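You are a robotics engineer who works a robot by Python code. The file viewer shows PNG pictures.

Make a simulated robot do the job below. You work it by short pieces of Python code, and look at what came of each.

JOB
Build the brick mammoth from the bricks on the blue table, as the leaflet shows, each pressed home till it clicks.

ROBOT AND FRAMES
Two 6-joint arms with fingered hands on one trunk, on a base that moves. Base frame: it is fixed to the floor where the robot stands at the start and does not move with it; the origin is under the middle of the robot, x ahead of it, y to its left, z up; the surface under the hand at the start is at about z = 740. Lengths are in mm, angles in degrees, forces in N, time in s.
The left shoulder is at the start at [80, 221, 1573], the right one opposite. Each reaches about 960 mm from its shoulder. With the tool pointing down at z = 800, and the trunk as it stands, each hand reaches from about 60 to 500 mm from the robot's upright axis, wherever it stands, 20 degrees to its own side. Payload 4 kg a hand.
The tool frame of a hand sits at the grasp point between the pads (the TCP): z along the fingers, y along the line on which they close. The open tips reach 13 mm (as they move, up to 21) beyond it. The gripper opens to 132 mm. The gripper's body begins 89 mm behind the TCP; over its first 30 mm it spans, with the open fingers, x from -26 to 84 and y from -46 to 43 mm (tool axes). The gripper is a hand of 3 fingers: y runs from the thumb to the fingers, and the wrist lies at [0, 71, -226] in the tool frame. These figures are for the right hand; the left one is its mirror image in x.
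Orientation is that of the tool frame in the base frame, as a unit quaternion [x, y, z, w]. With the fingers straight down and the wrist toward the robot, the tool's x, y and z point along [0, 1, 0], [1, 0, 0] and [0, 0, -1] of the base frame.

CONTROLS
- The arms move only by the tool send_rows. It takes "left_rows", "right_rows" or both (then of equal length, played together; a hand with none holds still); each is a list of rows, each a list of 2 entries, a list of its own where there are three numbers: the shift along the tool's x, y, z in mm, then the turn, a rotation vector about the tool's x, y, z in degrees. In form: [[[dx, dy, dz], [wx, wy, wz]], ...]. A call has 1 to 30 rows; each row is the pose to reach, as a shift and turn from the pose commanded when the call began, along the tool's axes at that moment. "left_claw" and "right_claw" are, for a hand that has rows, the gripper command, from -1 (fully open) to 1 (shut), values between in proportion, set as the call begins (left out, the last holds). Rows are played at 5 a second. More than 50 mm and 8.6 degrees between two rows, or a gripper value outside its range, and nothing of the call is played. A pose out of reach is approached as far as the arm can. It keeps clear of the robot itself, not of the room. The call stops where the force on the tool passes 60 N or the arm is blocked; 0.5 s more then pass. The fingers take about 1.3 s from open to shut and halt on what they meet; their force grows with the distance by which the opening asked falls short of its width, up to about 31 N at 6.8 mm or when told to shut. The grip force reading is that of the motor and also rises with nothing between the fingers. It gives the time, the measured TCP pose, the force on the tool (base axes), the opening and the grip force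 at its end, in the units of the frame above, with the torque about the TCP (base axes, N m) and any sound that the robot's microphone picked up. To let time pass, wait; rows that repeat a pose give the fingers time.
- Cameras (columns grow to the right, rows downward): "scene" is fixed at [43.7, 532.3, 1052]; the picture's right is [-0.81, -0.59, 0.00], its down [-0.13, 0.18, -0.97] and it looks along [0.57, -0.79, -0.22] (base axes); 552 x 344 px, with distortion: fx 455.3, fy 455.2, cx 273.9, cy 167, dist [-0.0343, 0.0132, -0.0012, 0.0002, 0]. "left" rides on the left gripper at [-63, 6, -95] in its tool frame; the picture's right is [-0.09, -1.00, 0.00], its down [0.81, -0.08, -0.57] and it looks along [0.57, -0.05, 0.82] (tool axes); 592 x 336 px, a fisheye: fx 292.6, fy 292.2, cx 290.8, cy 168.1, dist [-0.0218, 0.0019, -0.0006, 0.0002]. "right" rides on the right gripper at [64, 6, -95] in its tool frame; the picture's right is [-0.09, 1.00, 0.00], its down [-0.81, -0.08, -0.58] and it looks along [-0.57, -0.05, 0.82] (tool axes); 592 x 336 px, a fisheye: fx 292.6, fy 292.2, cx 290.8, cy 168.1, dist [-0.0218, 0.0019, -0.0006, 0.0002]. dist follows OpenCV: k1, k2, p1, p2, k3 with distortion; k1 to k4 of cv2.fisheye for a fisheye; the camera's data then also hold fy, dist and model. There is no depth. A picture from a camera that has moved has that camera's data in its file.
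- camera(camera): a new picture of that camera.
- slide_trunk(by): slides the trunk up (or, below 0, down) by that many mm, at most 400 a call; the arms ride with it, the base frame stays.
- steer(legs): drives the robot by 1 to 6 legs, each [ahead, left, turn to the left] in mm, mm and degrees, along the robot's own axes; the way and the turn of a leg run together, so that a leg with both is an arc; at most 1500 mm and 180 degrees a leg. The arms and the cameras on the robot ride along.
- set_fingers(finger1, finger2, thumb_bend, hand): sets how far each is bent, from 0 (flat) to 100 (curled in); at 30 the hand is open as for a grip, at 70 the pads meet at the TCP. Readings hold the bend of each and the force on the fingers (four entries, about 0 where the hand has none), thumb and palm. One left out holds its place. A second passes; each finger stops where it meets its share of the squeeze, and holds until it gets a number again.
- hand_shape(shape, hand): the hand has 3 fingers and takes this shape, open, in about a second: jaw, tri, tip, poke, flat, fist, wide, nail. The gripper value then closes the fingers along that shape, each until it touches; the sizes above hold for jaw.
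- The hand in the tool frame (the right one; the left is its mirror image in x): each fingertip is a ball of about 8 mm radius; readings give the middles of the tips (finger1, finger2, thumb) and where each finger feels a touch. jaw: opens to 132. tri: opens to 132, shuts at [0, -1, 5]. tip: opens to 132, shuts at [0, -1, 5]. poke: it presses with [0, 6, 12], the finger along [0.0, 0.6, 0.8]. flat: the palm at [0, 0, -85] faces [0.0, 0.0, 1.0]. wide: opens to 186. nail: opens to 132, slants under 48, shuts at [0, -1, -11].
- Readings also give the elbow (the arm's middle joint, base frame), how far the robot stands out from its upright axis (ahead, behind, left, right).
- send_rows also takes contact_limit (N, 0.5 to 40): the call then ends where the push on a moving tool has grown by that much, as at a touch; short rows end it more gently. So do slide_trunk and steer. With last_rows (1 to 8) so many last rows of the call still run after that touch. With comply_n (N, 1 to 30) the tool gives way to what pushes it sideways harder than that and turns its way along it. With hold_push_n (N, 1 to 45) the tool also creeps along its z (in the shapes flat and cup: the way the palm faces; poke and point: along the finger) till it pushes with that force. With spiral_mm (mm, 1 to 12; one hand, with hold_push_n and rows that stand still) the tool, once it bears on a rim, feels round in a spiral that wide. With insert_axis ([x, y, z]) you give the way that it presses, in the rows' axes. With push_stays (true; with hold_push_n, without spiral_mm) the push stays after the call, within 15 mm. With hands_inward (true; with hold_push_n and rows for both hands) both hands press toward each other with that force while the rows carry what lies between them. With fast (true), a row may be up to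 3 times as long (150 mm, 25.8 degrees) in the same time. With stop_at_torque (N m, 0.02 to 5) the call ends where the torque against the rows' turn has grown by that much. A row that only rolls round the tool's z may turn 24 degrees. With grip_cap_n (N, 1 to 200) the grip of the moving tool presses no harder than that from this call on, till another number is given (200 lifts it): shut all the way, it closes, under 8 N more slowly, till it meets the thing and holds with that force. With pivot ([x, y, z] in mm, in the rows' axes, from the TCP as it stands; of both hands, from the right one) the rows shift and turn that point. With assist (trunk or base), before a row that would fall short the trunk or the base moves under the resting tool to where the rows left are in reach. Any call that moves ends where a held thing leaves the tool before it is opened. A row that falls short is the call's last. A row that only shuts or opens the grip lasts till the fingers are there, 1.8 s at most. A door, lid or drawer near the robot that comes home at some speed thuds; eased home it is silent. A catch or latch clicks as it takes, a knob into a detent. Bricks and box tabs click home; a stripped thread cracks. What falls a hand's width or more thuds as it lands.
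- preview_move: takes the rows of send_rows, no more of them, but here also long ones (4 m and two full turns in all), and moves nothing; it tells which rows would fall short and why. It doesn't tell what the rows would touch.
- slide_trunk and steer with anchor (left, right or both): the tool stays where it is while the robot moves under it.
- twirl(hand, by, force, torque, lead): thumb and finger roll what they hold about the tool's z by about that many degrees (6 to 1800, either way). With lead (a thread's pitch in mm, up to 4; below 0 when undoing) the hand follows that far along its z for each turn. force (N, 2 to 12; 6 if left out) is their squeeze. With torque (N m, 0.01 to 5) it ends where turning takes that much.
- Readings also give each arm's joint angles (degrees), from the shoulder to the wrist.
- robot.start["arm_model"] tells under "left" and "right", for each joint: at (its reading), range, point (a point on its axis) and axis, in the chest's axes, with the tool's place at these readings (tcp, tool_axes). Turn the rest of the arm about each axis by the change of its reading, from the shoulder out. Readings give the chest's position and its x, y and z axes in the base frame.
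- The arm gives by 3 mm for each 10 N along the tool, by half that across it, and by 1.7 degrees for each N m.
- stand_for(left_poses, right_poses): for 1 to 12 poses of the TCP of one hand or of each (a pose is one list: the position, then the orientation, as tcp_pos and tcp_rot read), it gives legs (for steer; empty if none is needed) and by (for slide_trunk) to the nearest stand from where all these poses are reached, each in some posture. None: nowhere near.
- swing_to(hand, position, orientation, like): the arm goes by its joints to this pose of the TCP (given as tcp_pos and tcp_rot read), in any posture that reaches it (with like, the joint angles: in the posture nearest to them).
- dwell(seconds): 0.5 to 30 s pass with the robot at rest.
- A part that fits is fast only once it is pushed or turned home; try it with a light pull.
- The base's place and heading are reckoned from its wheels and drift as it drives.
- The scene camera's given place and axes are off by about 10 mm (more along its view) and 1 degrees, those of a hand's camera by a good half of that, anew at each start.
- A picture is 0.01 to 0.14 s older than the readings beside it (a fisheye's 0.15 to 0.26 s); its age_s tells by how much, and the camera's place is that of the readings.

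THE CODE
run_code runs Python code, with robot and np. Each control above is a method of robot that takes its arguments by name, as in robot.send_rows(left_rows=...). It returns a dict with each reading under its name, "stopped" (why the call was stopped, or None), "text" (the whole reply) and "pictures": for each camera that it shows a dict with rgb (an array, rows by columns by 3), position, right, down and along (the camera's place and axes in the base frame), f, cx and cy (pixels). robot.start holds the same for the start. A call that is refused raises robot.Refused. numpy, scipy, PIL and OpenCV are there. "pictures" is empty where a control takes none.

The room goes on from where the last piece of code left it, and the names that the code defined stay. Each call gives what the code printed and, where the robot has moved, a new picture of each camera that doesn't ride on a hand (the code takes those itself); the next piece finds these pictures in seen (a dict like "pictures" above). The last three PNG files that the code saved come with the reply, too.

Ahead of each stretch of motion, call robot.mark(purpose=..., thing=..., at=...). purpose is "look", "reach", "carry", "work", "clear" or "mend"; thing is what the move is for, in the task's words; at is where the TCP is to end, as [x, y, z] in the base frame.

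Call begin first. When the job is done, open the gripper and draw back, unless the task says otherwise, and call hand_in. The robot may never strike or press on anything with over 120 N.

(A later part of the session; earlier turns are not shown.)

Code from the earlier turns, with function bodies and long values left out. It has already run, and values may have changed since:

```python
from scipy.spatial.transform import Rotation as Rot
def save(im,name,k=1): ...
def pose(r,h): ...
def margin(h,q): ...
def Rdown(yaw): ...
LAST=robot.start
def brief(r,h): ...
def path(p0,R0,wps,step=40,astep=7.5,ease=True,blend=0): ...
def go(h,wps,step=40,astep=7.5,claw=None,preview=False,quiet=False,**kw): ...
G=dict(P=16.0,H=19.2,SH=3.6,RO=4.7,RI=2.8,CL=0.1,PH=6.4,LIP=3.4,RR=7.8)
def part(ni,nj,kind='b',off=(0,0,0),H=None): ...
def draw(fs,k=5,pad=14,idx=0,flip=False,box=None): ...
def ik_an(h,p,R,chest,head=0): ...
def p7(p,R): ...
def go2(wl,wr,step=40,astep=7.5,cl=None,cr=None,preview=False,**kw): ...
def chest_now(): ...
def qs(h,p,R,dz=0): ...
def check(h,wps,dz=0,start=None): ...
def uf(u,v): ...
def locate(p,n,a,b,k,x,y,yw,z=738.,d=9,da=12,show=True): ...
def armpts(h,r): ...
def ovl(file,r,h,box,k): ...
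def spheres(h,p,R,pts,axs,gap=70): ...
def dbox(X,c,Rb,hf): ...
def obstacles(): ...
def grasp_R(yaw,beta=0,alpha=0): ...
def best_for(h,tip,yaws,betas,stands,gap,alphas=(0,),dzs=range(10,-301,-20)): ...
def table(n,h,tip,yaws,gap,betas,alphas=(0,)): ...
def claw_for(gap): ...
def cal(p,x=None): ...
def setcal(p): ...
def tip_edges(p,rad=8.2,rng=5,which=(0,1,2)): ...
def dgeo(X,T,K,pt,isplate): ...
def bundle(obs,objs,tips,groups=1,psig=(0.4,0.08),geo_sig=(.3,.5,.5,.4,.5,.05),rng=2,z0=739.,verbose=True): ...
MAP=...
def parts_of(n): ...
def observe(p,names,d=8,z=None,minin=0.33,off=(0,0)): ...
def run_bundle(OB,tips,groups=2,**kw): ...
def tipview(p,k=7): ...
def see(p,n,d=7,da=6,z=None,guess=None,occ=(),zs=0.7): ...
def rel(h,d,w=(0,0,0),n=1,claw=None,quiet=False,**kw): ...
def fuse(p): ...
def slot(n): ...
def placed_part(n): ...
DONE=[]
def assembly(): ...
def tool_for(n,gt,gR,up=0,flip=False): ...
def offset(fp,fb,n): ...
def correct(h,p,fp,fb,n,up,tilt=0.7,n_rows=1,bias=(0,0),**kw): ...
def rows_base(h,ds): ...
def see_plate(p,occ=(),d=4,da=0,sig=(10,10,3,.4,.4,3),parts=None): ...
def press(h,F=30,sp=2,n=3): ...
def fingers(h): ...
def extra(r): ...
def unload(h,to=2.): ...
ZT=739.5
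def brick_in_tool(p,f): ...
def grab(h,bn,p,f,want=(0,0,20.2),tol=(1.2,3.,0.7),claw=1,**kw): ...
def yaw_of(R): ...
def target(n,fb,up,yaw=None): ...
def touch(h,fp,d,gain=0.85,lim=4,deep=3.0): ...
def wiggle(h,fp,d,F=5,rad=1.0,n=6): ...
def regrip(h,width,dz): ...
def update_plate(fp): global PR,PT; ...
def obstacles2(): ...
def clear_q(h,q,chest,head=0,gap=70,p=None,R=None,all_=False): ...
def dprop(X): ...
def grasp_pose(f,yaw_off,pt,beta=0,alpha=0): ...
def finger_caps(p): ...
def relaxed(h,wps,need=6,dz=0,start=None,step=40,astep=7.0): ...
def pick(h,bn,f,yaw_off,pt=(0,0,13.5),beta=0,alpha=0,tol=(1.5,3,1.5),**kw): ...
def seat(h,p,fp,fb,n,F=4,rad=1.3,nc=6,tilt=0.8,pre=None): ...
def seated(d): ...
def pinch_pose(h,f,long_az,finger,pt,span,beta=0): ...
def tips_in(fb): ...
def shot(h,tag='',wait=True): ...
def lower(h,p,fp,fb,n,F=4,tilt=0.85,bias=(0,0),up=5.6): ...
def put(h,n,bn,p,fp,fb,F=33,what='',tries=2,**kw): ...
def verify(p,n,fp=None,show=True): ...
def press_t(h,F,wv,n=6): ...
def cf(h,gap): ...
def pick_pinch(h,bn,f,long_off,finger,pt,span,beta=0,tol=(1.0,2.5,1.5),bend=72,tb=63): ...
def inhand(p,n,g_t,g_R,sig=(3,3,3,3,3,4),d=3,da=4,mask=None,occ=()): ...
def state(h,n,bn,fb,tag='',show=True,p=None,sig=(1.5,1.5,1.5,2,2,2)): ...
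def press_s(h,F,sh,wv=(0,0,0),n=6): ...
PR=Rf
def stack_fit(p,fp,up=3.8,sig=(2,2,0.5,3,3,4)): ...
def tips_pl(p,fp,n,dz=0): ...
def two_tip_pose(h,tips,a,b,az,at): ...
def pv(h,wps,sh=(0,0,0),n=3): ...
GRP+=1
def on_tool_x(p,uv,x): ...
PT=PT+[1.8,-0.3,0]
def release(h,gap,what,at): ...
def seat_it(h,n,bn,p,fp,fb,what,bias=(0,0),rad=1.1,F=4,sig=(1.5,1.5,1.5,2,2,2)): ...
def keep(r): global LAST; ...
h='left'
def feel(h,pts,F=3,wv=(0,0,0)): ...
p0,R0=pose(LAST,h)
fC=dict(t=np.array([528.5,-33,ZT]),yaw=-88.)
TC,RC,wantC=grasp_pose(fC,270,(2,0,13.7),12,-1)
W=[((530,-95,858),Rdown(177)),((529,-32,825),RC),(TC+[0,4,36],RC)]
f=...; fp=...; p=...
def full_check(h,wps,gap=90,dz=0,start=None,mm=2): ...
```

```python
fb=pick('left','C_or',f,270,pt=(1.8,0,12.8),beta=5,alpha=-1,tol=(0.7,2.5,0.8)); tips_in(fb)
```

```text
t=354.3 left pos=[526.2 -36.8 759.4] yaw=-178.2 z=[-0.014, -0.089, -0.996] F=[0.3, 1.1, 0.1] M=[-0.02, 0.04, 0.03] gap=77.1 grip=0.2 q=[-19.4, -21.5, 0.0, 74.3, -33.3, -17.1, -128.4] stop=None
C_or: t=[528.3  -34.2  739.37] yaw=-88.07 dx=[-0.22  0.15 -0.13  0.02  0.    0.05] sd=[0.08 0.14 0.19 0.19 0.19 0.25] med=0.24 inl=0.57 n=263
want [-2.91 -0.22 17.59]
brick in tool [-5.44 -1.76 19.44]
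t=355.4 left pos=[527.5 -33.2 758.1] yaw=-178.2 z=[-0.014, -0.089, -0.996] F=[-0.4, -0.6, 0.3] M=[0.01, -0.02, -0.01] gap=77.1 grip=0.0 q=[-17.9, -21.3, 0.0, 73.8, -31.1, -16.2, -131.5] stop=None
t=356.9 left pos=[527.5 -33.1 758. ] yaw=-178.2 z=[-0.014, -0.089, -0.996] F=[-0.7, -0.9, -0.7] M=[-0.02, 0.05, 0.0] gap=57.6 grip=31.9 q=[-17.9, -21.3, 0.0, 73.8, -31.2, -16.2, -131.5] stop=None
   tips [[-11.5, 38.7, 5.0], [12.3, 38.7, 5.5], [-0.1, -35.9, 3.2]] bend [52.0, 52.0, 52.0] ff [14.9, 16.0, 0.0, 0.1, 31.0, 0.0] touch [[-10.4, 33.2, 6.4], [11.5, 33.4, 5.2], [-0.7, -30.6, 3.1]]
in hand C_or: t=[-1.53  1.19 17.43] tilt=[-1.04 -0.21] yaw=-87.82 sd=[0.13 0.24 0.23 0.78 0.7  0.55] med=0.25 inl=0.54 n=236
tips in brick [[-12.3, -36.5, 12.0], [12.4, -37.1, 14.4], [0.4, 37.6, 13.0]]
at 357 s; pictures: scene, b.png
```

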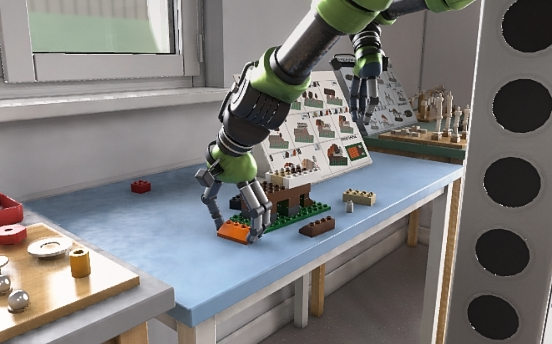

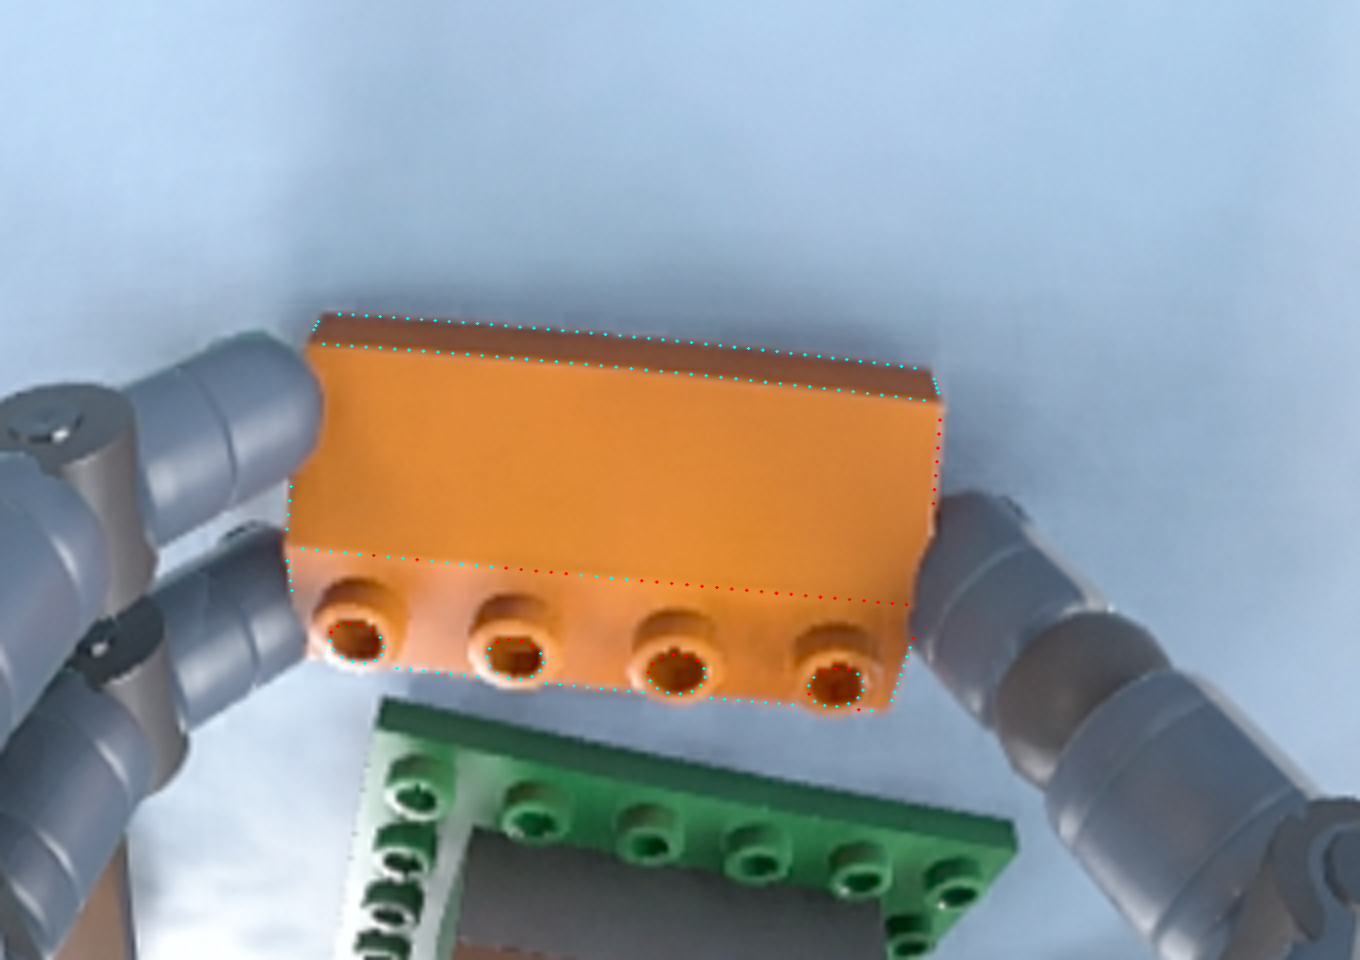

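```python
T,Rt=target('or1',fb,0,170)
robot.mark(purpose='carry',thing='orange slope',at=T.tolist())
rel(h,[0,0,15],n=2); fingers(h)
p=shot(h,'lift_C'); fb=inhand(p,'C_or',fb['gt'],fb['gR'],d=1.5,da=1.5); tips_in(fb); fingers(h)
```

```text
target [ 543.19 -116.21  820.95] 170.4
t=358.4 left pos=[528.1 -36.8 772.5] yaw=-178.2 z=[-0.013, -0.088, -0.996] F=[-0.5, -0.6, -0.8] M=[0.0, 0.04, 0.01] gap=57.6 grip=31.1 q=[-18.8, -22.9, 0.0, 78.1, -28.4, -18.9, -133.9] stop=None
   tips [[-12.5, 38.2, 5.6], [12.3, 38.7, 5.5], [-0.1, -35.9, 3.2]] bend [52.0, 52.0, 52.0] ff [15.0, 16.1, 0.1, 0.0, 31.2, 0.0] touch [[-11.3, 31.9, 6.3], [11.1, 33.0, 5.0], [0.1, -30.8, 2.5]]
in hand C_or: t=[-1.44  1.15 17.43] tilt=[-1.29  0.19] yaw=-87.72 sd=[0.13 0.22 0.21 0.79 0.7  0.55] med=0.26 inl=0.57 n=237
tips in brick [[-12.4, -36.5, 12.3], [12.3, -37.1, 14.5], [0.5, 37.6, 12.8]]
   tips [[-12.5, 38.2, 5.6], [12.3, 38.7, 5.5], [-0.1, -35.9, 3.2]] bend [52.0, 52.0, 52.0] ff [15.1, 16.1, 0.0, 0.0, 31.2, 0.0] touch [[-11.3, 33.3, 6.5], [11.2, 32.7, 4.7], [0.5, -30.9, 3.6]]
at 359 s; pictures: scene
```

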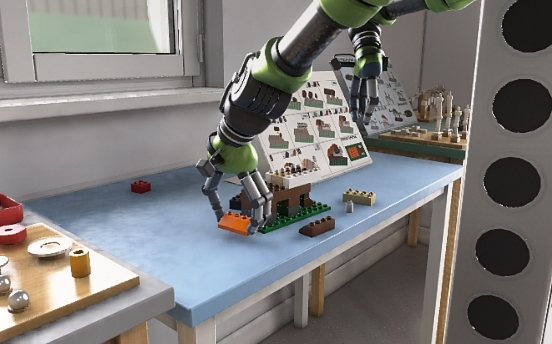

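```python
T,Rt=target('or1',fb,0,170); p0,R0=pose(LAST,h)
W=[(p0+[2,-8,42],Rot.from_matrix([R0,Rt]).mean().as_matrix()),(T+PR@[-40,0,20],Rt),(T+PR@[-8,0,16],Rt),(T+PR@[0,0,8.5],Rt)]
if full_check(h,W,64):
    r=go(h,W,step=30); extra(r)
    p,fp,fb,d,w=state(h,'or1','C_or',fb); tips_in(fb)
```

```text
target [ 543.23 -116.26  820.93] 170.4
left 29/170gr 17/195gr 14/199le 26/170le 32/156le | last q [ -35.  -21.    0.   88.  -21.  -33. -139.] OK
t=360.6 left pos=[ 545.1 -114.1  828. ] yaw=170.2 z=[-0.051, -0.082, -0.995] F=[0.2, 0.2, -0.5] M=[0.01, 0.0, 0.0] gap=57.6 grip=31.1 q=[-34.1, -21.3, 0.0, 88.8, -20.5, -32.3, -140.2] stop=None
plate: t=[ 531.48 -179.46  739.51] yaw=-99.14 dx=[ 0.22 -0.26  0.01 -0.1   0.04 -0.  ] sd=[0.14 0.1  0.1  0.11 0.11 0.09] med=0.29 inl=0.45 n=1502
in hand C_or: t=[-1.49  1.19 17.35] tilt=[0.25 1.14] yaw=-99.39 sd=[0.13 0.23 0.22 0.85 0.65 0.52] med=0.28 inl=0.50 n=238
offset i,j,up [-2.51  0.78  7.71] turn [-0.04 -1.06 -0.26]
tips in brick [[-12.1, -36.5, 12.2], [12.7, -37.1, 14.1], [0.6, 37.6, 12.9]]
at 361 s; pictures: scene, a.png
```

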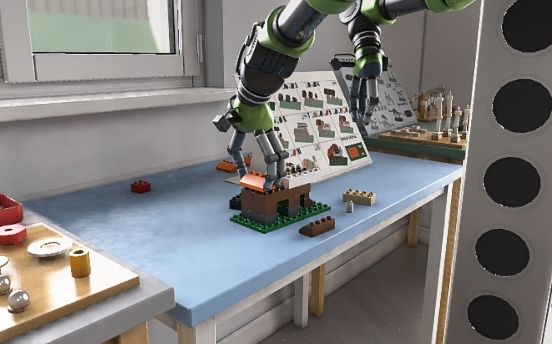

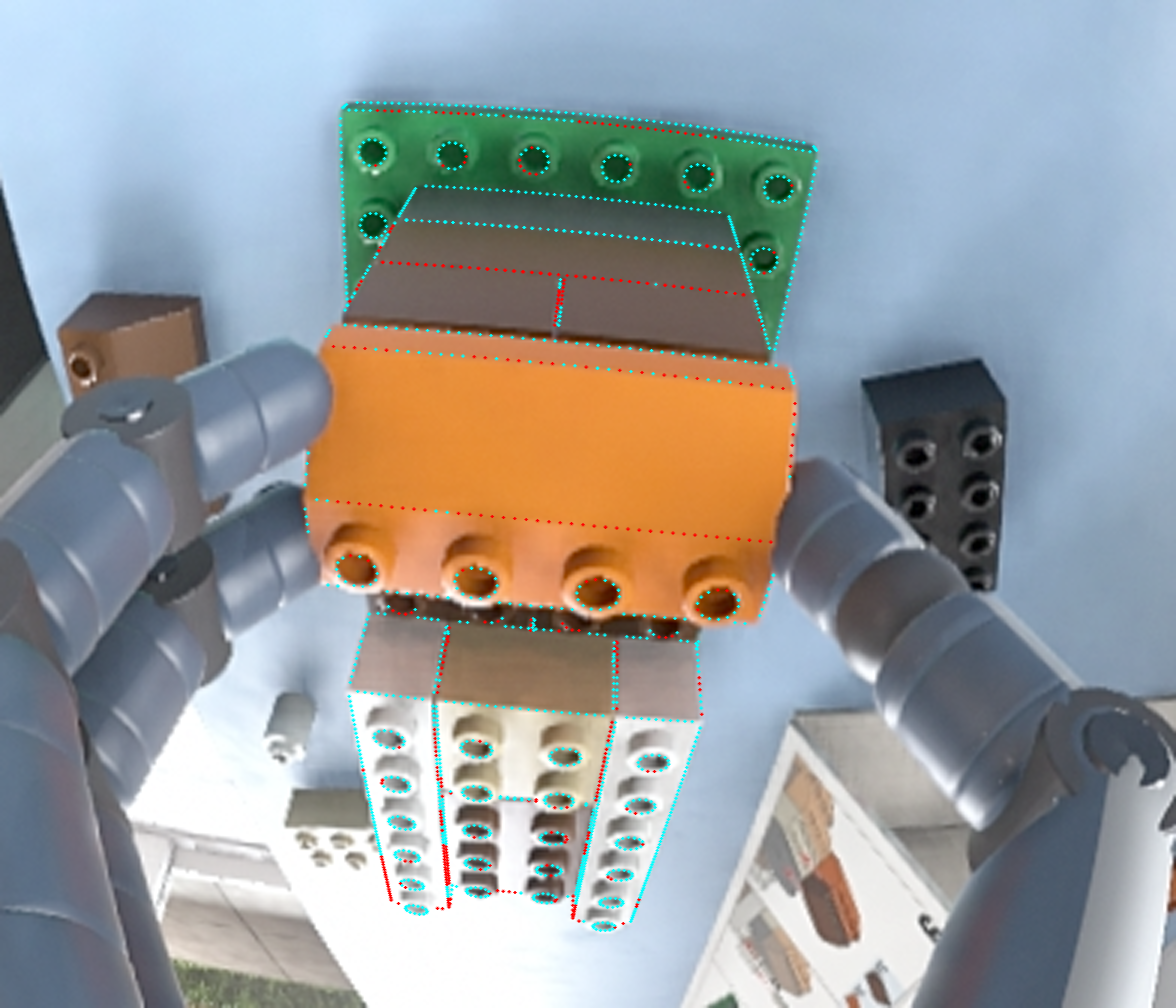

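```python
p,fp,fb,d,w=seat_it(h,'or1','C_or',p,fp,fb,'orange slope')
if seated(d):
    r=press_s(h,33,[0,0,0])
    p,fp,fb,d,w=state(h,'or1','C_or',fb); tips_in(fb)
```

```text
offset i,j,up [-2.51  0.78  7.71] turn [-0.04 -1.06 -0.26]
offset i,j,up [-2.51  0.78  7.71] turn [-0.04 -1.06 -0.26]
t=362.4 left pos=[ 541.5 -116.4  824.1] yaw=170.6 z=[-0.048, -0.061, -0.997] F=[-0.6, 1.1, 0.6] M=[0.0, -0.02, 0.02] gap=57.6 grip=30.9 q=[-36.4, -20.8, 0.0, 87.8, -24.5, -33.4, -135.5] stop=None
plate: t=[ 531.05 -179.23  739.22] yaw=-99.13 dx=[ 0.37 -0.57 -0.28 -0.01 -0.02  0.01] sd=[0.13 0.1  0.09 0.08 0.11 0.08] med=0.30 inl=0.44 n=1557
in hand C_or: t=[-1.52  1.16 17.25] tilt=[0.15 0.09] yaw=-99.21 sd=[0.13 0.21 0.21 0.82 0.64 0.51] med=0.25 inl=0.52 n=238
offset i,j,up [ 0.12 -1.15  4.12] turn [-0.16 -0.11 -0.09]
offset i,j,up [ 0.12 -1.15  4.12] turn [-0.16 -0.11 -0.09]
t=365.0 left pos=[ 542.8 -116.2  824.4] yaw=170.6 z=[-0.048, -0.061, -0.997] F=[-1.4, 0.1, 4.7] M=[0.01, 0.03, 0.01] gap=57.6 grip=31.3 q=[-36.2, -20.5, 0.0, 87.5, -24.3, -33.3, -135.7] stop=None
plate: t=[ 531.71 -178.53  739.96] yaw=-98.95 dx=[-0.14  0.71  0.46 -0.   -0.01  0.18] sd=[0.12 0.1  0.09 0.08 0.1  0.08] med=0.28 inl=0.45 n=1571
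in hand C_or: t=[-1.54  1.1  17.11] tilt=[0.22 0.18] yaw=-99.18 sd=[0.13 0.21 0.21 0.82 0.63 0.5 ] med=0.25 inl=0.51 n=239
offset i,j,up [0.24 0.07 3.31] turn [-0.2  -0.22 -0.23]
SEATED
   !! 366.4 heard: click
t=366.4 left pos=[ 543.9 -117.5  818.1] yaw=170.5 z=[-0.045, -0.064, -0.997] F=[-0.8, 5.0, 30.2] M=[0.05, 0.23, 0.04] gap=58.5 grip=30.7 q=[-35.8, -19.8, 0.0, 85.7, -24.6, -32.1, -135.5] stop=None
   > heard: click
   tips [[-12.3, 39.1, 5.8], [11.6, 39.6, 4.1], [-0.1, -33.3, 1.6]] bend [51.0, 51.0, 52.0] ff [18.2, 17.9, 0.0, 0.0, 34.8, 0.1] touch [[-12.5, 34.8, 4.0], [11.3, 32.7, 3.4], [-0.2, -29.2, 1.9]]
plate: t=[ 531.44 -179.19  739.68] yaw=-98.97 dx=[-0.27  0.13  0.18 -0.08 -0.08 -0.02] sd=[0.12 0.09 0.09 0.1  0.1  0.08] med=0.28 inl=0.47 n=1551
in hand C_or: t=[-1.35  2.77 15.32] tilt=[0.35 0.76] yaw=-99.31 sd=[0.13 0.31 0.26 0.81 0.75 0.77] med=0.27 inl=0.43 n=191
offset i,j,up [ 0.54  0.05 -0.15] turn [-0.32 -0.74 -0.34]
tips in brick [[-11.6, -36.0, 9.9], [12.2, -36.5, 13.0], [0.6, 36.5, 12.7]]
at 366 s; pictures: scene, a.png
```

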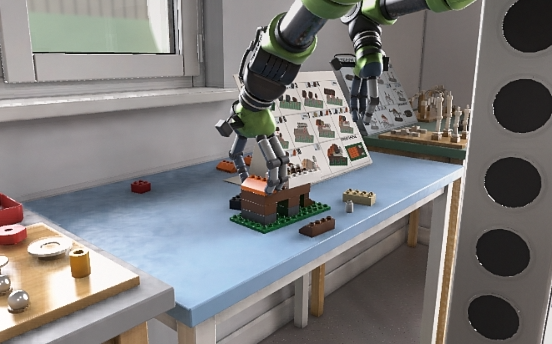

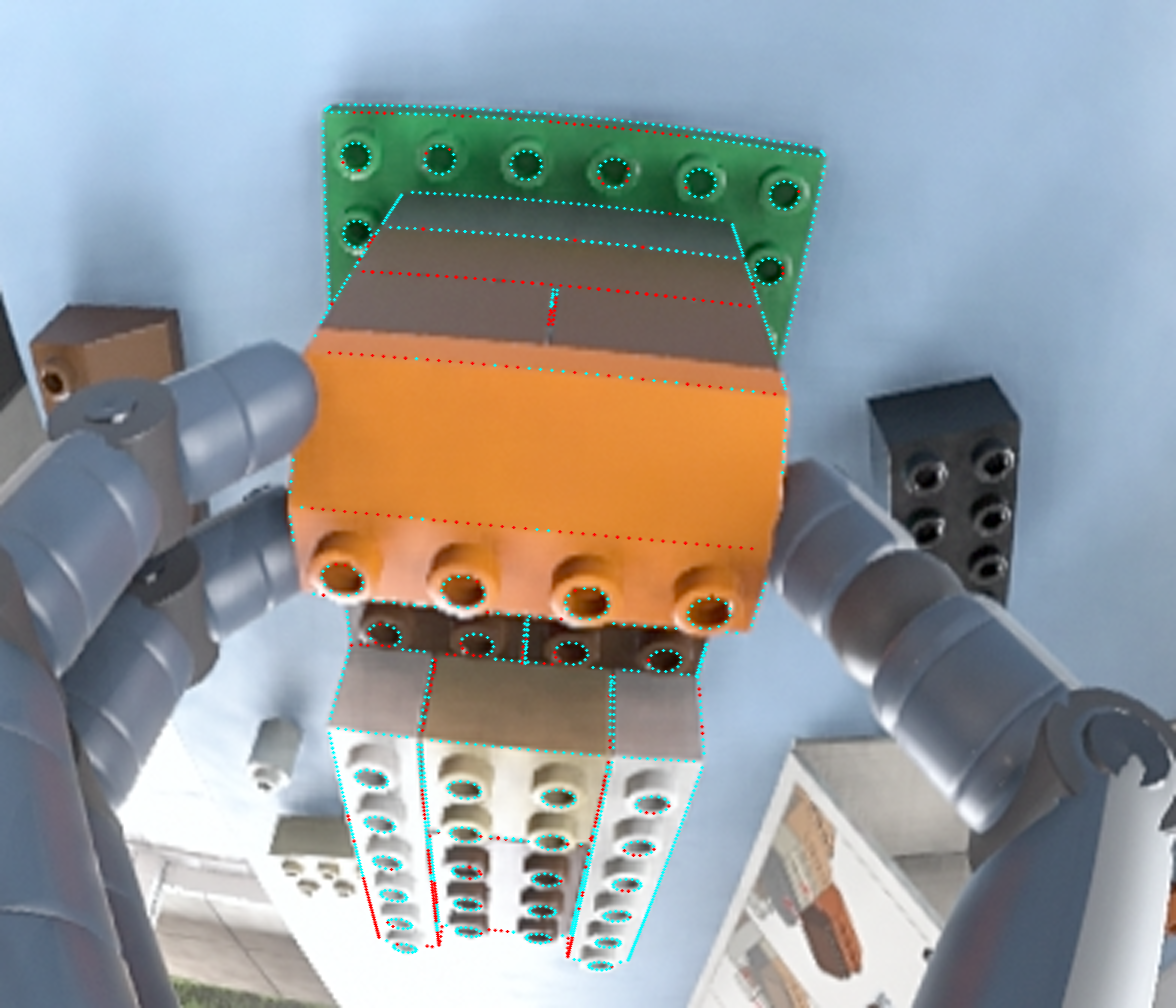

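```python
DONE.append('or1'); update_plate(fp)
def qs_at(h,p,R,ch,hd=0.5):
    s=[q for q in ik_an(h,np.array(p,float),R,ch,hd) if q[5]<0]; return s[0] if s else None
def lean_at(h,p,R,a,ch):
    sh=ch+np.array([78,219 if h=='left' else -219,0]); d=np.array(p,float)-sh; d[2]=0; d/=np.linalg.norm(d)
    return Rot.from_rotvec(np.radians(a)*np.cross([0,0,-1.],d)).as_matrix()@R
def minlean(h,p,R,ch,need=7):
    for a in range(0,60,2):
        R2=lean_at(h,p,R,a,ch); q=qs_at(h,p,R2,ch)
        if q is not None and 115+q[5]>=need: return a,R2
    return None,R
def chk(h,st,wps,ch,gap,step=25,verbose=True):
    poses=path(*st,wps,step=step); out=[]; ql=qs_at(h,*st,ch); worst=(999,None); mm=999
    for p_,R_ in poses:
        q=qs_at(h,p_,R_,ch)
        if q is None: out.append('x'); mm=-99; continue
        if ql is not None and np.abs(q-ql).max()>35: out.append('JUMP'); mm=-99
        ql=q; dd,k=clear_q(h,q,ch,0.5,gap); m=margin(h,q); mm=min(mm,m); out.append(f"{int(m)}/{int(dd)}{k[:2]}")
        if dd<worst[0]: worst=(dd,k)
    if verbose: print(' '.join(out),'| q',None if ql is None else ql.round())
    return mm,worst
ch=np.array([381,-191.,1584])
fO=dict(t=np.array([863.5,-564.8,ZT]),yaw=43.4)
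for al in (-2,-4,-6):
  TO,RO,_=grasp_pose(fO,-90,(0,0,16.5),0,al)
  for dz in (-40,-60,-80):
    q=qs_at('right',TO,RO,ch+[0,0,dz]); print(al,dz,None if q is None else (q.round(),clear_q('right',q,ch+[0,0,dz],0.5,78,all_=True)))
TO,RO,_=grasp_pose(fO,-90,(0,0,16.5),0,-4)
for P_ in [(626,-425,915),(650,-470,1000),(690,-510,1060),(770,-560,1060),(850,-575,1030),(860,-570,960),(860,-567,900),(862,-565,860)]:
    a,R2=minlean('right',P_,RO,ch); q=qs_at('right',P_,R2,ch); print(P_,a,None if q is None else (q.round(),clear_q('right',q,ch,0.5,78,all_=True)))
```

```text
-2 -40 None
-2 -60 None
-2 -80 (array([ 25.,  29.,   0.,  30.,  14., -95.,  19.]), {'leaflet': (41, 25), 'sill': (15, 13), 'wall': (17, 16), 'wall2': (48, 13), 'foot': (53, 8), 'prop': (58, 8)})
-4 -40 None
-4 -60 None
-4 -80 (array([ 24.,  26.,   0.,  36.,  13., -96.,  20.]), {'leaflet': (31, 25), 'sill': (15, 16), 'wall': (23, 16), 'wall2': (51, 13), 'foot': (52, 8), 'prop': (57, 9)})
-6 -40 None
-6 -60 (array([ 24.,  28.,   0.,  28.,  13., -88.,  19.]), {'leaflet': (46, 25), 'sill': (14, 16), 'wall': (29, 16), 'wall2': (54, 13), 'foot': (52, 9), 'prop': (56, 9)})
-6 -80 (array([ 24.,  23.,   0.,  40.,  13., -96.,  21.]), {'leaflet': (24, 25), 'sill': (15, 16), 'wall': (30, 16), 'wall2': (54, 13), 'foot': (52, 9), 'prop': (56, 9)})
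(626, -425, 915) 6 (array([  17.,  -28.,    0.,  110.,   19., -107.,   31.]), {'leaflet': (5, 0), 'prop': (9, 0)})
(650, -470, 1000) 20 (array([  27.,  -33.,    0.,  127.,   15., -108.,   20.]), {'leaflet': (31, 0), 'prop': (57, 0)})
(690, -510, 1060) 32 (array([  31.,  -32.,    0.,  134.,   14., -105.,   15.]), {'leaflet': (59, 8)})
(770, -560, 1060) 34 (array([  31.,  -18.,    0.,  125.,   13., -108.,   17.]), {'leaflet': (22, 8)})
(850, -575, 1030) 32 (array([  27.,   -5.,    0.,  109.,   14., -106.,   20.]), {})
(860, -570, 960) 20 (array([  26.,    3.,    0.,   90.,   14., -107.,   21.]), {'sill': (47, 0)})
(860, -567, 900) 6 (array([  25.,   14.,    0.,   66.,   14., -108.,   22.]), {'sill': (34, 2), 'wall': (51, 16)})
(862, -565, 860) 0 (array([  24.,   23.,    0.,   45.,   13., -101.,   21.]), {'sill': (4, 13), 'wall': (25, 16), 'wall2': (55, 13)})
at 366 s; pictures: none, as the robot has not moved
```

```python
ch0=np.array(LAST['chest position'],float); DX=138; ch=ch0+[DX,1,0]
def LW(P_,R_,ch,need=7,h='right'): return (np.array(P_,float),minlean(h,P_,R_,ch,need)[1])
A=[LW((510,-465,990),RO,ch0,9),LW((548,-505,1068),RO,ch0,9)]
print('A'); chk('right',pose(LAST,'right'),A,ch0,78)
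st=(A[-1][0]+[DX,1,0],A[-1][1])
C=[LW((770,-555,1078),RO,ch,9),LW((835,-585,1040),RO,ch,9),LW((838,-590,965),RO,ch,9)]
print('C'); chk('right',st,C,ch,78)
q=qs_at('right',*C[-1],ch)
for dz in (0,-20,-40,-60,-80): print(dz,clear_q('right',q,ch+[0,0,dz],0.5,78,all_=True))
chl=ch+[0,0,-80]; st=(C[-1][0]+[0,0,-80],C[-1][1])
E=[LW((842,-586,835),RO,chl,9),LW((846,-581,796),RO,chl,9),(TO,RO)]
print('E'); chk('right',st,E,chl,78,step=12)
for P_,R_ in E: print(P_,R_[:,2].round(2),clear_q('right',qs_at('right',P_,R_,chl),chl,0.5,78,all_=True))
```

```text
A
0/129le 2/134le 5/139le 8/145le 9/149le 9/152le 9/155le 9/158le 9/159le | q [  30.  -33.    0.  135.   14. -106.   17.]
C
9/58le 9/41le 9/31le 9/30le 10/37le 9/39le 9/44le 10/56le 10/50le 10/44le 10/44le 10/44le | q [  29.   -1.    0.   94.   12. -104.   18.]
0 {'leaflet': (44, 11)}
-20 {'leaflet': (31, 12)}
-40 {'leaflet': (21, 12)}
-60 {'leaflet': (15, 12)}
-80 {'leaflet': (16, 12), 'prop': (56, 12)}
E
10/19le 10/27le 10/35le 10/40le 10/37si 9/30si 8/21si 8/13si 10/6si 12/5si 15/8si 19/13si 21/15si | q [ 24.  28.   0.  32.  13. -94.  20.]
[ 842. -586.  835.] [ 0.27 -0.15 -0.95] {'leaflet': (39, 20), 'sill': (37, 13), 'prop': (55, 9)}
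[ 846. -581.  796.] [ 0.05 -0.05 -1.  ] {'leaflet': (32, 25), 'sill': (7, 13), 'wall': (39, 16), 'foot': (54, 8), 'prop': (52, 8)}
[ 863.26 -564.55  760.99] [ 0.05 -0.05 -1.  ] {'leaflet': (37, 25), 'sill': (15, 16), 'wall': (23, 16), 'wall2': (51, 13), 'foot': (52, 8), 'prop': (57, 9)}
at 366 s; pictures: none, as the robot has not moved
```

```python
h='left'
release(h,76,'orange slope',[440,20,905])
p0,R0=pose(LAST,h); r=go(h,[(p0+[0,2,24],R0)]); extra(r)
p=shot(h,'after_or1'); fp,fv=verify(p,'or1'); update_plate(fp)
WL=[((500,-70,880),Rdown(195)),((440,10,905),Rdown(235))]
okl=full_check('left',WL,76)
robot.mark(purpose='reach',thing='brown 2x4 brick behind the leaflet',at=TO.tolist())
if okl:
    r=go2(WL,A,cr=cf('right',77)); extra(r)
```

```text
t=367.2 left pos=[ 544.  -116.3  819.1] yaw=170.5 z=[-0.049, -0.06, -0.997] F=[2.7, 0.6, 4.5] M=[0.03, 0.08, -0.01] gap=58.7 grip=31.1 q=[-36.0, -20.1, 0.0, 86.5, -24.5, -32.7, -135.5] stop=None
t=370.0 left pos=[ 543.5 -113.2  839.6] yaw=170.7 z=[-0.046, -0.06, -0.997] F=[0.4, 0.5, -1.3] M=[0.0, 0.0, 0.0] gap=75.7 grip=0.3 q=[-35.5, -22.0, 0.0, 91.7, -22.2, -35.5, -138.6] stop=None
plate: t=[ 531.06 -178.45  738.86] yaw=-98.87 dx=[-0.38 -0.85 -0.64 -0.07  0.03  0.1 ] sd=[0.12 0.1  0.12 0.11 0.1  0.07] med=0.27 inl=0.42 n=1598
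or1 med 0.26 inl 0.52 sd [0.15 0.28 0.26 0.92 0.79 0.68] offset i,j,up [0.31 0.   0.14] turn [-0.13 -0.32 -0.18]
left 40/170le 40/193le 38/217le 36/241le 35/239gr 33/223gr 31/209gr 30/197gr 28/186gr 28/180gr | last q [-43. -38.   0. 111. -40. -82. -73.] OK
t=371.6 left pos=[524.5 -93.5 857.3] yaw=-178.4 z=[-0.021, -0.036, -0.999] F=[0.6, 0.0, 0.1] M=[0.0, -0.01, -0.04] gap=75.7 grip=0.1 q=[-40.5, -26.1, 0.0, 97.0, -34.5, -44.5, -118.1] stop=None
t=371.6 right pos=[ 491.7 -437.6  940.3] yaw=-45.9 z=[0.135, -0.042, -0.99] F=[0.4, -0.5, -0.5] M=[-0.02, 0.02, -0.01] gap=75.7 grip=0.0 q=[19.3, -27.6, 0.0, 113.2, 18.5, -113.2, 28.3] stop=None
   > right hand out of reach, approached as far as the arm can: row 2 (row 2: the arm would meet the robot's body; short by 13.0 mm and 3.0 degrees)
at 372 s; pictures: scene, a.png
```

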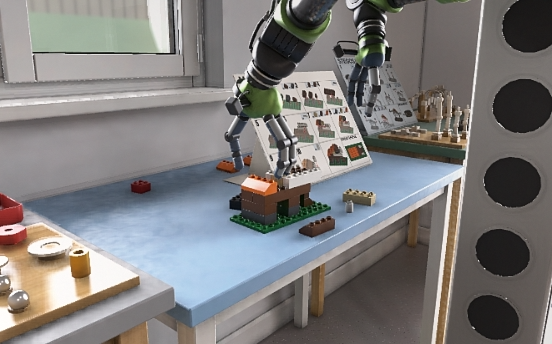

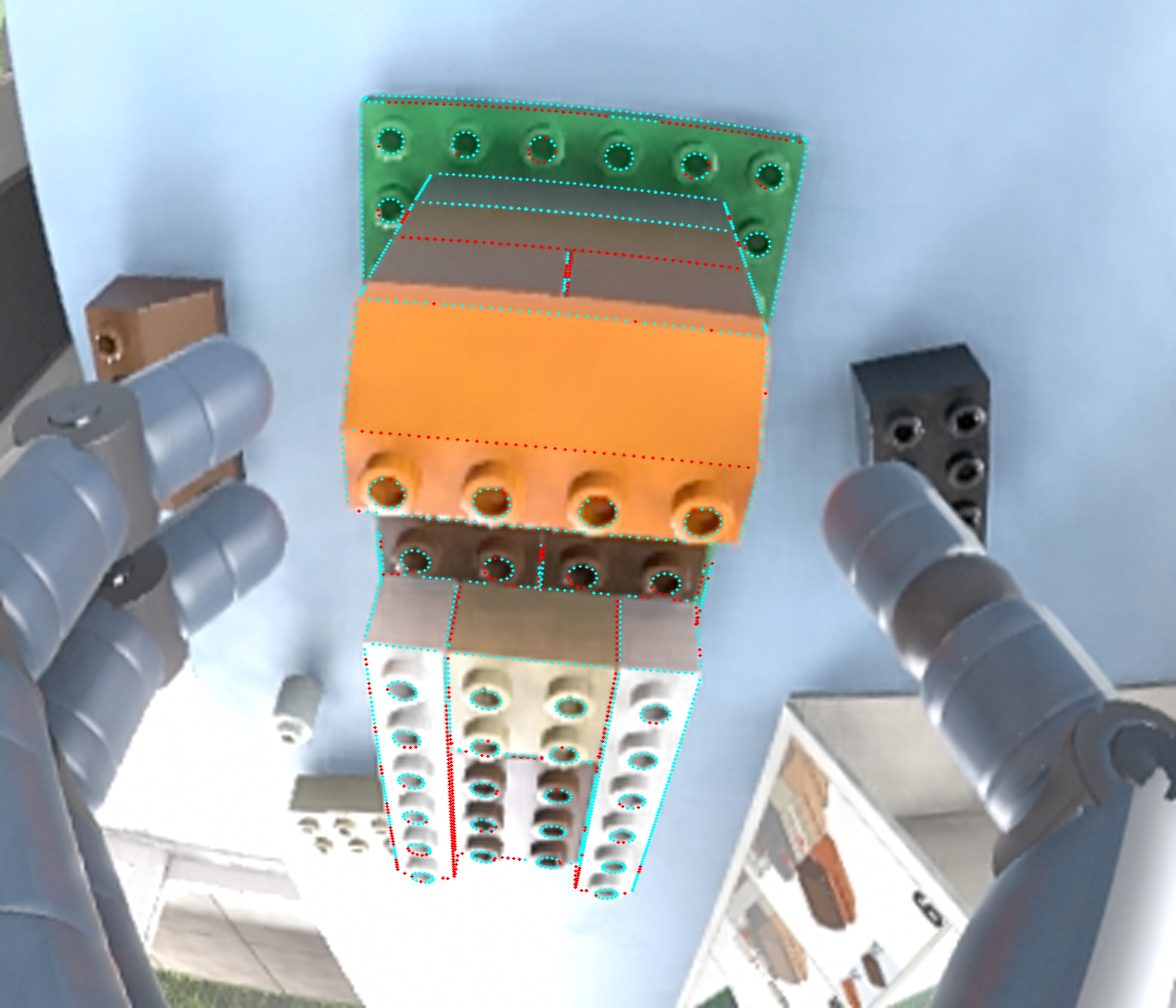

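```python
for P1,P2 in (((555,-445,1000),(600,-450,1075)),((580,-445,1000),(640,-460,1078)),((590,-445,1000),(680,-480,1080))):
    A=[LW(P1,RO,ch0,9),LW(P2,RO,ch0,9)]
    chk('right',pose(LAST,'right'),A,ch0,78); r=go2(WL[1:],A,preview=True)
```

```text
2/130le 4/126le 6/121le 8/118le 10/117le 10/118le 10/119le 11/123le 11/126le | q [  18.  -28.    0.  133.   23. -103.   28.]
9 right hand would fall short: row 1, 2, 3, 4, 5, 6, 7, 8, 9, 10 (row 1: the arm would meet the robot's body; short by 12.0 mm and 2.0 degrees; another posture of the arm reaches the last pose; with assist the robot looks for a place from which the rows are in reach)
left fingertips at the last pose, as now bent (base frame): [[403.0, -22.0, 902.0], [423.0, -36.0, 902.0], [467.0, 47.0, 903.0]]
right fingertips at the last pose, as now bent (base frame): [[632.0, -472.0, 1096.0], [618.0, -489.0, 1088.0], [577.0, -415.0, 1047.0]]
2/128le 3/119le 5/111le 6/103le 8/96le 9/93le 9/92le 9/92le 9/98le 9/103le | q [  17.  -21.    0.  129.   23. -106.   30.]
9 every row is in reach
left fingertips at the last pose, as now bent (base frame): [[403.0, -22.0, 902.0], [423.0, -36.0, 902.0], [467.0, 47.0, 903.0]]
right fingertips at the last pose, as now bent (base frame): [[672.0, -482.0, 1100.0], [658.0, -499.0, 1092.0], [617.0, -425.0, 1050.0]]
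2/127le 4/117le 6/108le 8/99le 10/90le 10/82le 10/76le 10/73le 10/76le 9/82le 9/78le | q [  18.  -15.    0.  124.   21. -105.   29.]
9 every row is in reach
left fingertips at the last pose, as now bent (base frame): [[403.0, -22.0, 902.0], [423.0, -36.0, 902.0], [467.0, 47.0, 903.0]]
right fingertips at the last pose, as now bent (base frame): [[711.0, -501.0, 1104.0], [697.0, -519.0, 1096.0], [658.0, -446.0, 1051.0]]
at 372 s; pictures: scene
```

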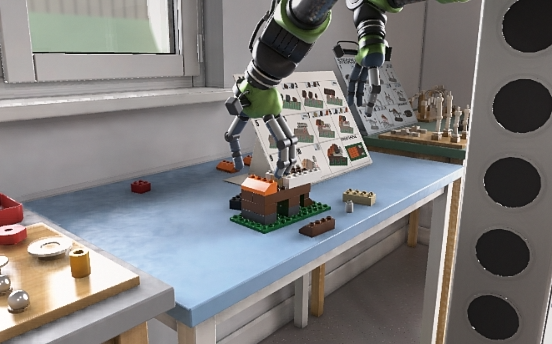

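```python
A=[LW((590,-450,1000),RO,ch0,9),LW((685,-520,1082),RO,ch0,9)]
chk('right',pose(LAST,'right'),A,ch0,78); r=go2(WL[1:],A,preview=True)
if 'every row' in r['text']:
    r=go2(WL[1:],A); extra(r)
    q=np.array(LAST['right_joint angles']); print([ (dx,clear_q('right',q,ch0+[dx,0,0],0.5,78)) for dx in (0,30,60,90,138)])
    if r['stopped'] is None and 'short' not in r['text']:
        r=keep(robot.steer(legs=[[138,0,0]])); GRP+=1; brief(r,'left'); brief(r,'right'); extra(r); print(r['robot x, y, heading'],r['chest position'])
```

```text
2/127le 3/118le 5/109le 7/99le 9/90le 10/83le 10/77le 10/72le 10/72le 10/78le 10/74le 10/70le | q [  22.  -14.    0.  123.   18. -105.   24.]
9 every row is in reach
left fingertips at the last pose, as now bent (base frame): [[403.0, -22.0, 902.0], [423.0, -36.0, 902.0], [467.0, 47.0, 903.0]]
right fingertips at the last pose, as now bent (base frame): [[716.0, -540.0, 1108.0], [701.0, -558.0, 1101.0], [664.0, -487.0, 1050.0]]
t=373.9 left pos=[438.5   9.4 908.8] yaw=-125.2 z=[-0.004, -0.001, -1.0] F=[1.0, 0.5, 0.9] M=[-0.03, -0.04, -0.01] gap=75.7 grip=0.0 q=[-44.2, -38.8, 0.0, 112.1, -39.7, -82.7, -72.8] stop=None
t=373.9 right pos=[ 684.1 -516.3 1081.9] yaw=-54.6 z=[0.628, -0.218, -0.747] F=[-0.5, -0.4, 0.0] M=[-0.03, 0.0, -0.01] gap=76.1 grip=0.1 q=[22.0, -15.2, 0.0, 124.7, 18.4, -104.4, 24.3] stop=None
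[(0, (np.float64(76.74336225885217), 'leaflet')), (30, (np.float64(54.299355201829854), 'leaflet')), (60, (np.float64(40.57815810328432), 'leaflet')), (90, (np.float64(43.08634098605984), 'leaflet')), (138, (np.float64(68.29491510498194), 'leaflet'))]
t=376.1 left pos=[573.7   9.4 907.4] yaw=-125.3 z=[-0.004, -0.001, -1.0] F=[-0.6, -0.4, -0.4] M=[-0.01, 0.0, -0.03] gap=75.7 grip=0.1 q=[-44.2, -38.8, 0.0, 112.0, -39.6, -82.7, -72.9] stop=None
t=376.1 right pos=[ 819.3 -516.3 1082.2] yaw=-54.7 z=[0.629, -0.219, -0.746] F=[-0.1, -0.9, -0.4] M=[0.01, -0.03, -0.03] gap=76.1 grip=0.0 q=[21.9, -15.2, 0.0, 124.8, 18.4, -104.4, 24.4] stop=None
[371.0, -190.4, 0.2] [374.5, -191.8, 1586.0]
at 376 s; pictures: scene
```

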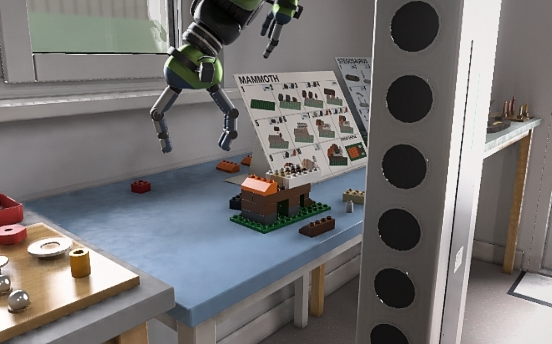

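```python
h='right'; ch=np.array(LAST['chest position'],float); print(ch)
C=[LW((842,-570,1040),RO,ch,9),LW((846,-588,965),RO,ch,9)]
chk(h,pose(LAST,h),C,ch,78); r=go(h,C,preview=True)
q=qs_at(h,*C[-1],ch); print([(dz,clear_q(h,q,ch+[0,0,dz],0.5,78,all_=True)) for dz in (0,-30,-60,-88)])
chl=ch+[0,0,-88]; print(qs_at(h,TO,RO,chl).round(),clear_q(h,qs_at(h,TO,RO,chl),chl,0.5,78,all_=True))
p=shot(h,'over_leaflet'); save(p['rgb'],'a.png',2)
```

```text
[ 374.5 -191.8 1586. ]
10/65le 10/62le 10/62le 10/61le 9/54le 9/51le 9/52le 9/54le | q [  28.    2.    0.   92.   13. -106.   19.]
5 every row is in reach
right fingertips at the last pose, as now bent (base frame): [[885.0, -612.0, 981.0], [868.0, -629.0, 978.0], [820.0, -556.0, 942.0]]
[(0, {'leaflet': (54, 12)}), (-30, {'leaflet': (36, 12)}), (-60, {'leaflet': (26, 12)}), (-88, {'leaflet': (28, 12), 'sill': (58, 13)})]
[ 24.  27.   0.  36.  13. -96.  21.] {'leaflet': (29, 25), 'sill': (15, 16), 'wall': (24, 16), 'wall2': (51, 13), 'foot': (52, 8), 'prop': (57, 9)}
at 377 s; pictures: scene, a.png
```

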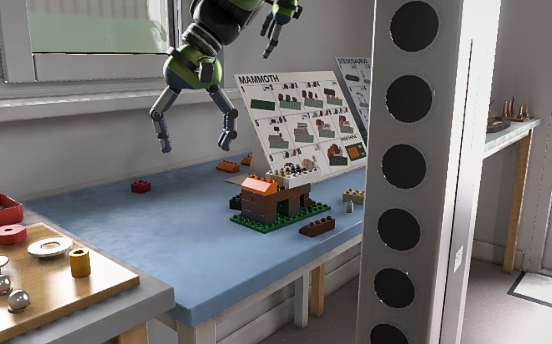

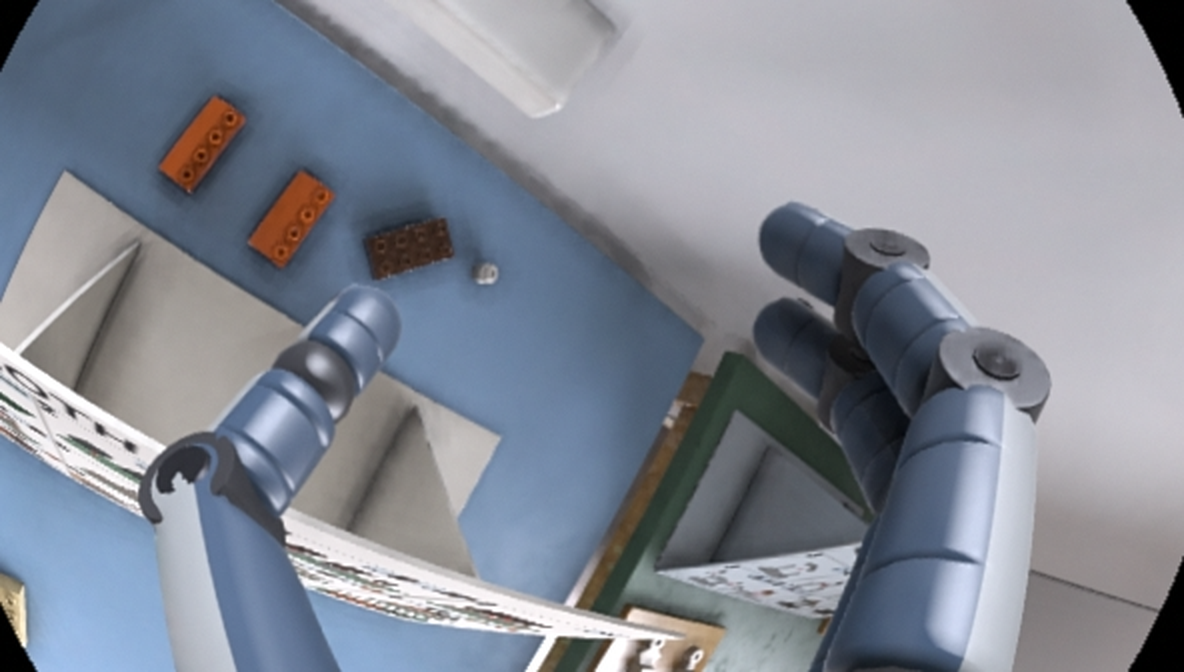

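```python
p_hi=p
for n in ('O_br24','M_or','N_or','P_rd'): f_=see(p,n,d=8)
r=go(h,C,step=35); extra(r)
p_mid=shot(h,'behind1')
r=keep(robot.slide_trunk(by=-88)); brief(r,h); brief(r,'left'); extra(r)
p=shot(h,'behind2'); fO=see(p,'O_br24',d=8); fP=see(p,'P_rd',d=8); fN=see(p,'N_or',d=8)
save(p_mid['rgb'],'b.png',2); save(draw([fO,fP,fN],2,box=(0,0,592,336)),'a.png')
```

```text
O_br24: t=[ 864.7  -564.52  739.42] yaw=42.63 dx=[ 0.21  0.25 -0.08 -0.01  0.01 -0.79] sd=[0.26 0.32 0.68 0.2  0.2  0.56] med=0.29 inl=0.43 n=334
M_or: t=[ 858.65 -385.71  739.59] yaw=-99.11 dx=[ 0.14  0.48  0.09  0.01 -0.01 -0.28] sd=[0.23 0.21 0.68 0.2  0.2  0.56] med=0.23 inl=0.60 n=318
N_or: t=[ 842.31 -473.76  739.62] yaw=-99.07 dx=[ 0.17  0.5   0.12  0.02 -0.    0.23] sd=[0.24 0.2  0.68 0.2  0.2  0.57] med=0.19 inl=0.64 n=264
P_rd: t=[ 875.58 -630.34  739.52] yaw=0.00 dx=[-0.44  0.51  0.02 -0.    0.01 -0.  ] sd=[0.42 0.58 0.7  0.2  0.2  0.01] med=0.18 inl=0.64 n=84
t=378.5 right pos=[ 846.6 -589.2  965.2] yaw=-48.8 z=[0.387, -0.204, -0.899] F=[0.6, 0.4, -0.4] M=[0.01, 0.01, 0.01] gap=76.1 grip=0.1 q=[27.7, 0.9, 0.0, 93.1, 12.7, -106.0, 18.9] stop=None
t=380.8 right pos=[ 846.4 -588.7  876.2] yaw=-48.8 z=[0.385, -0.204, -0.9] F=[0.3, -0.1, 1.1] M=[0.04, 0.01, -0.01] gap=76.1 grip=0.0 q=[27.6, 1.0, 0.0, 93.0, 12.7, -106.1, 19.0] stop=None
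t=380.8 left pos=[575.4   7.9 820.5] yaw=-125.2 z=[-0.006, -0.0, -1.0] F=[-0.2, -0.4, 0.1] M=[0.02, -0.02, -0.01] gap=75.7 grip=0.0 q=[-44.3, -38.8, 0.0, 112.1, -39.6, -82.8, -72.8] stop=None
O_br24: t=[ 863.24 -565.66  739.18] yaw=42.81 dx=[-0.25  0.11 -0.32  0.03 -0.01 -0.61] sd=[0.12 0.15 0.53 0.19 0.19 0.31] med=0.30 inl=0.59 n=302
P_rd: t=[ 874.82 -631.56  739.45] yaw=0.00 dx=[-0.2   0.29 -0.05 -0.    0.    0.  ] sd=[0.22 0.41 0.69 0.2  0.2  0.01] med=0.17 inl=0.59 n=84
N_or: t=[ 840.92 -474.83  740.02] yaw=-99.33 dx=[-0.22  0.43  0.52  0.04  0.01 -0.03] sd=[0.14 0.16 0.52 0.19 0.2  0.32] med=0.21 inl=0.64 n=282
at 381 s; pictures: scene, b.png, a.png
```

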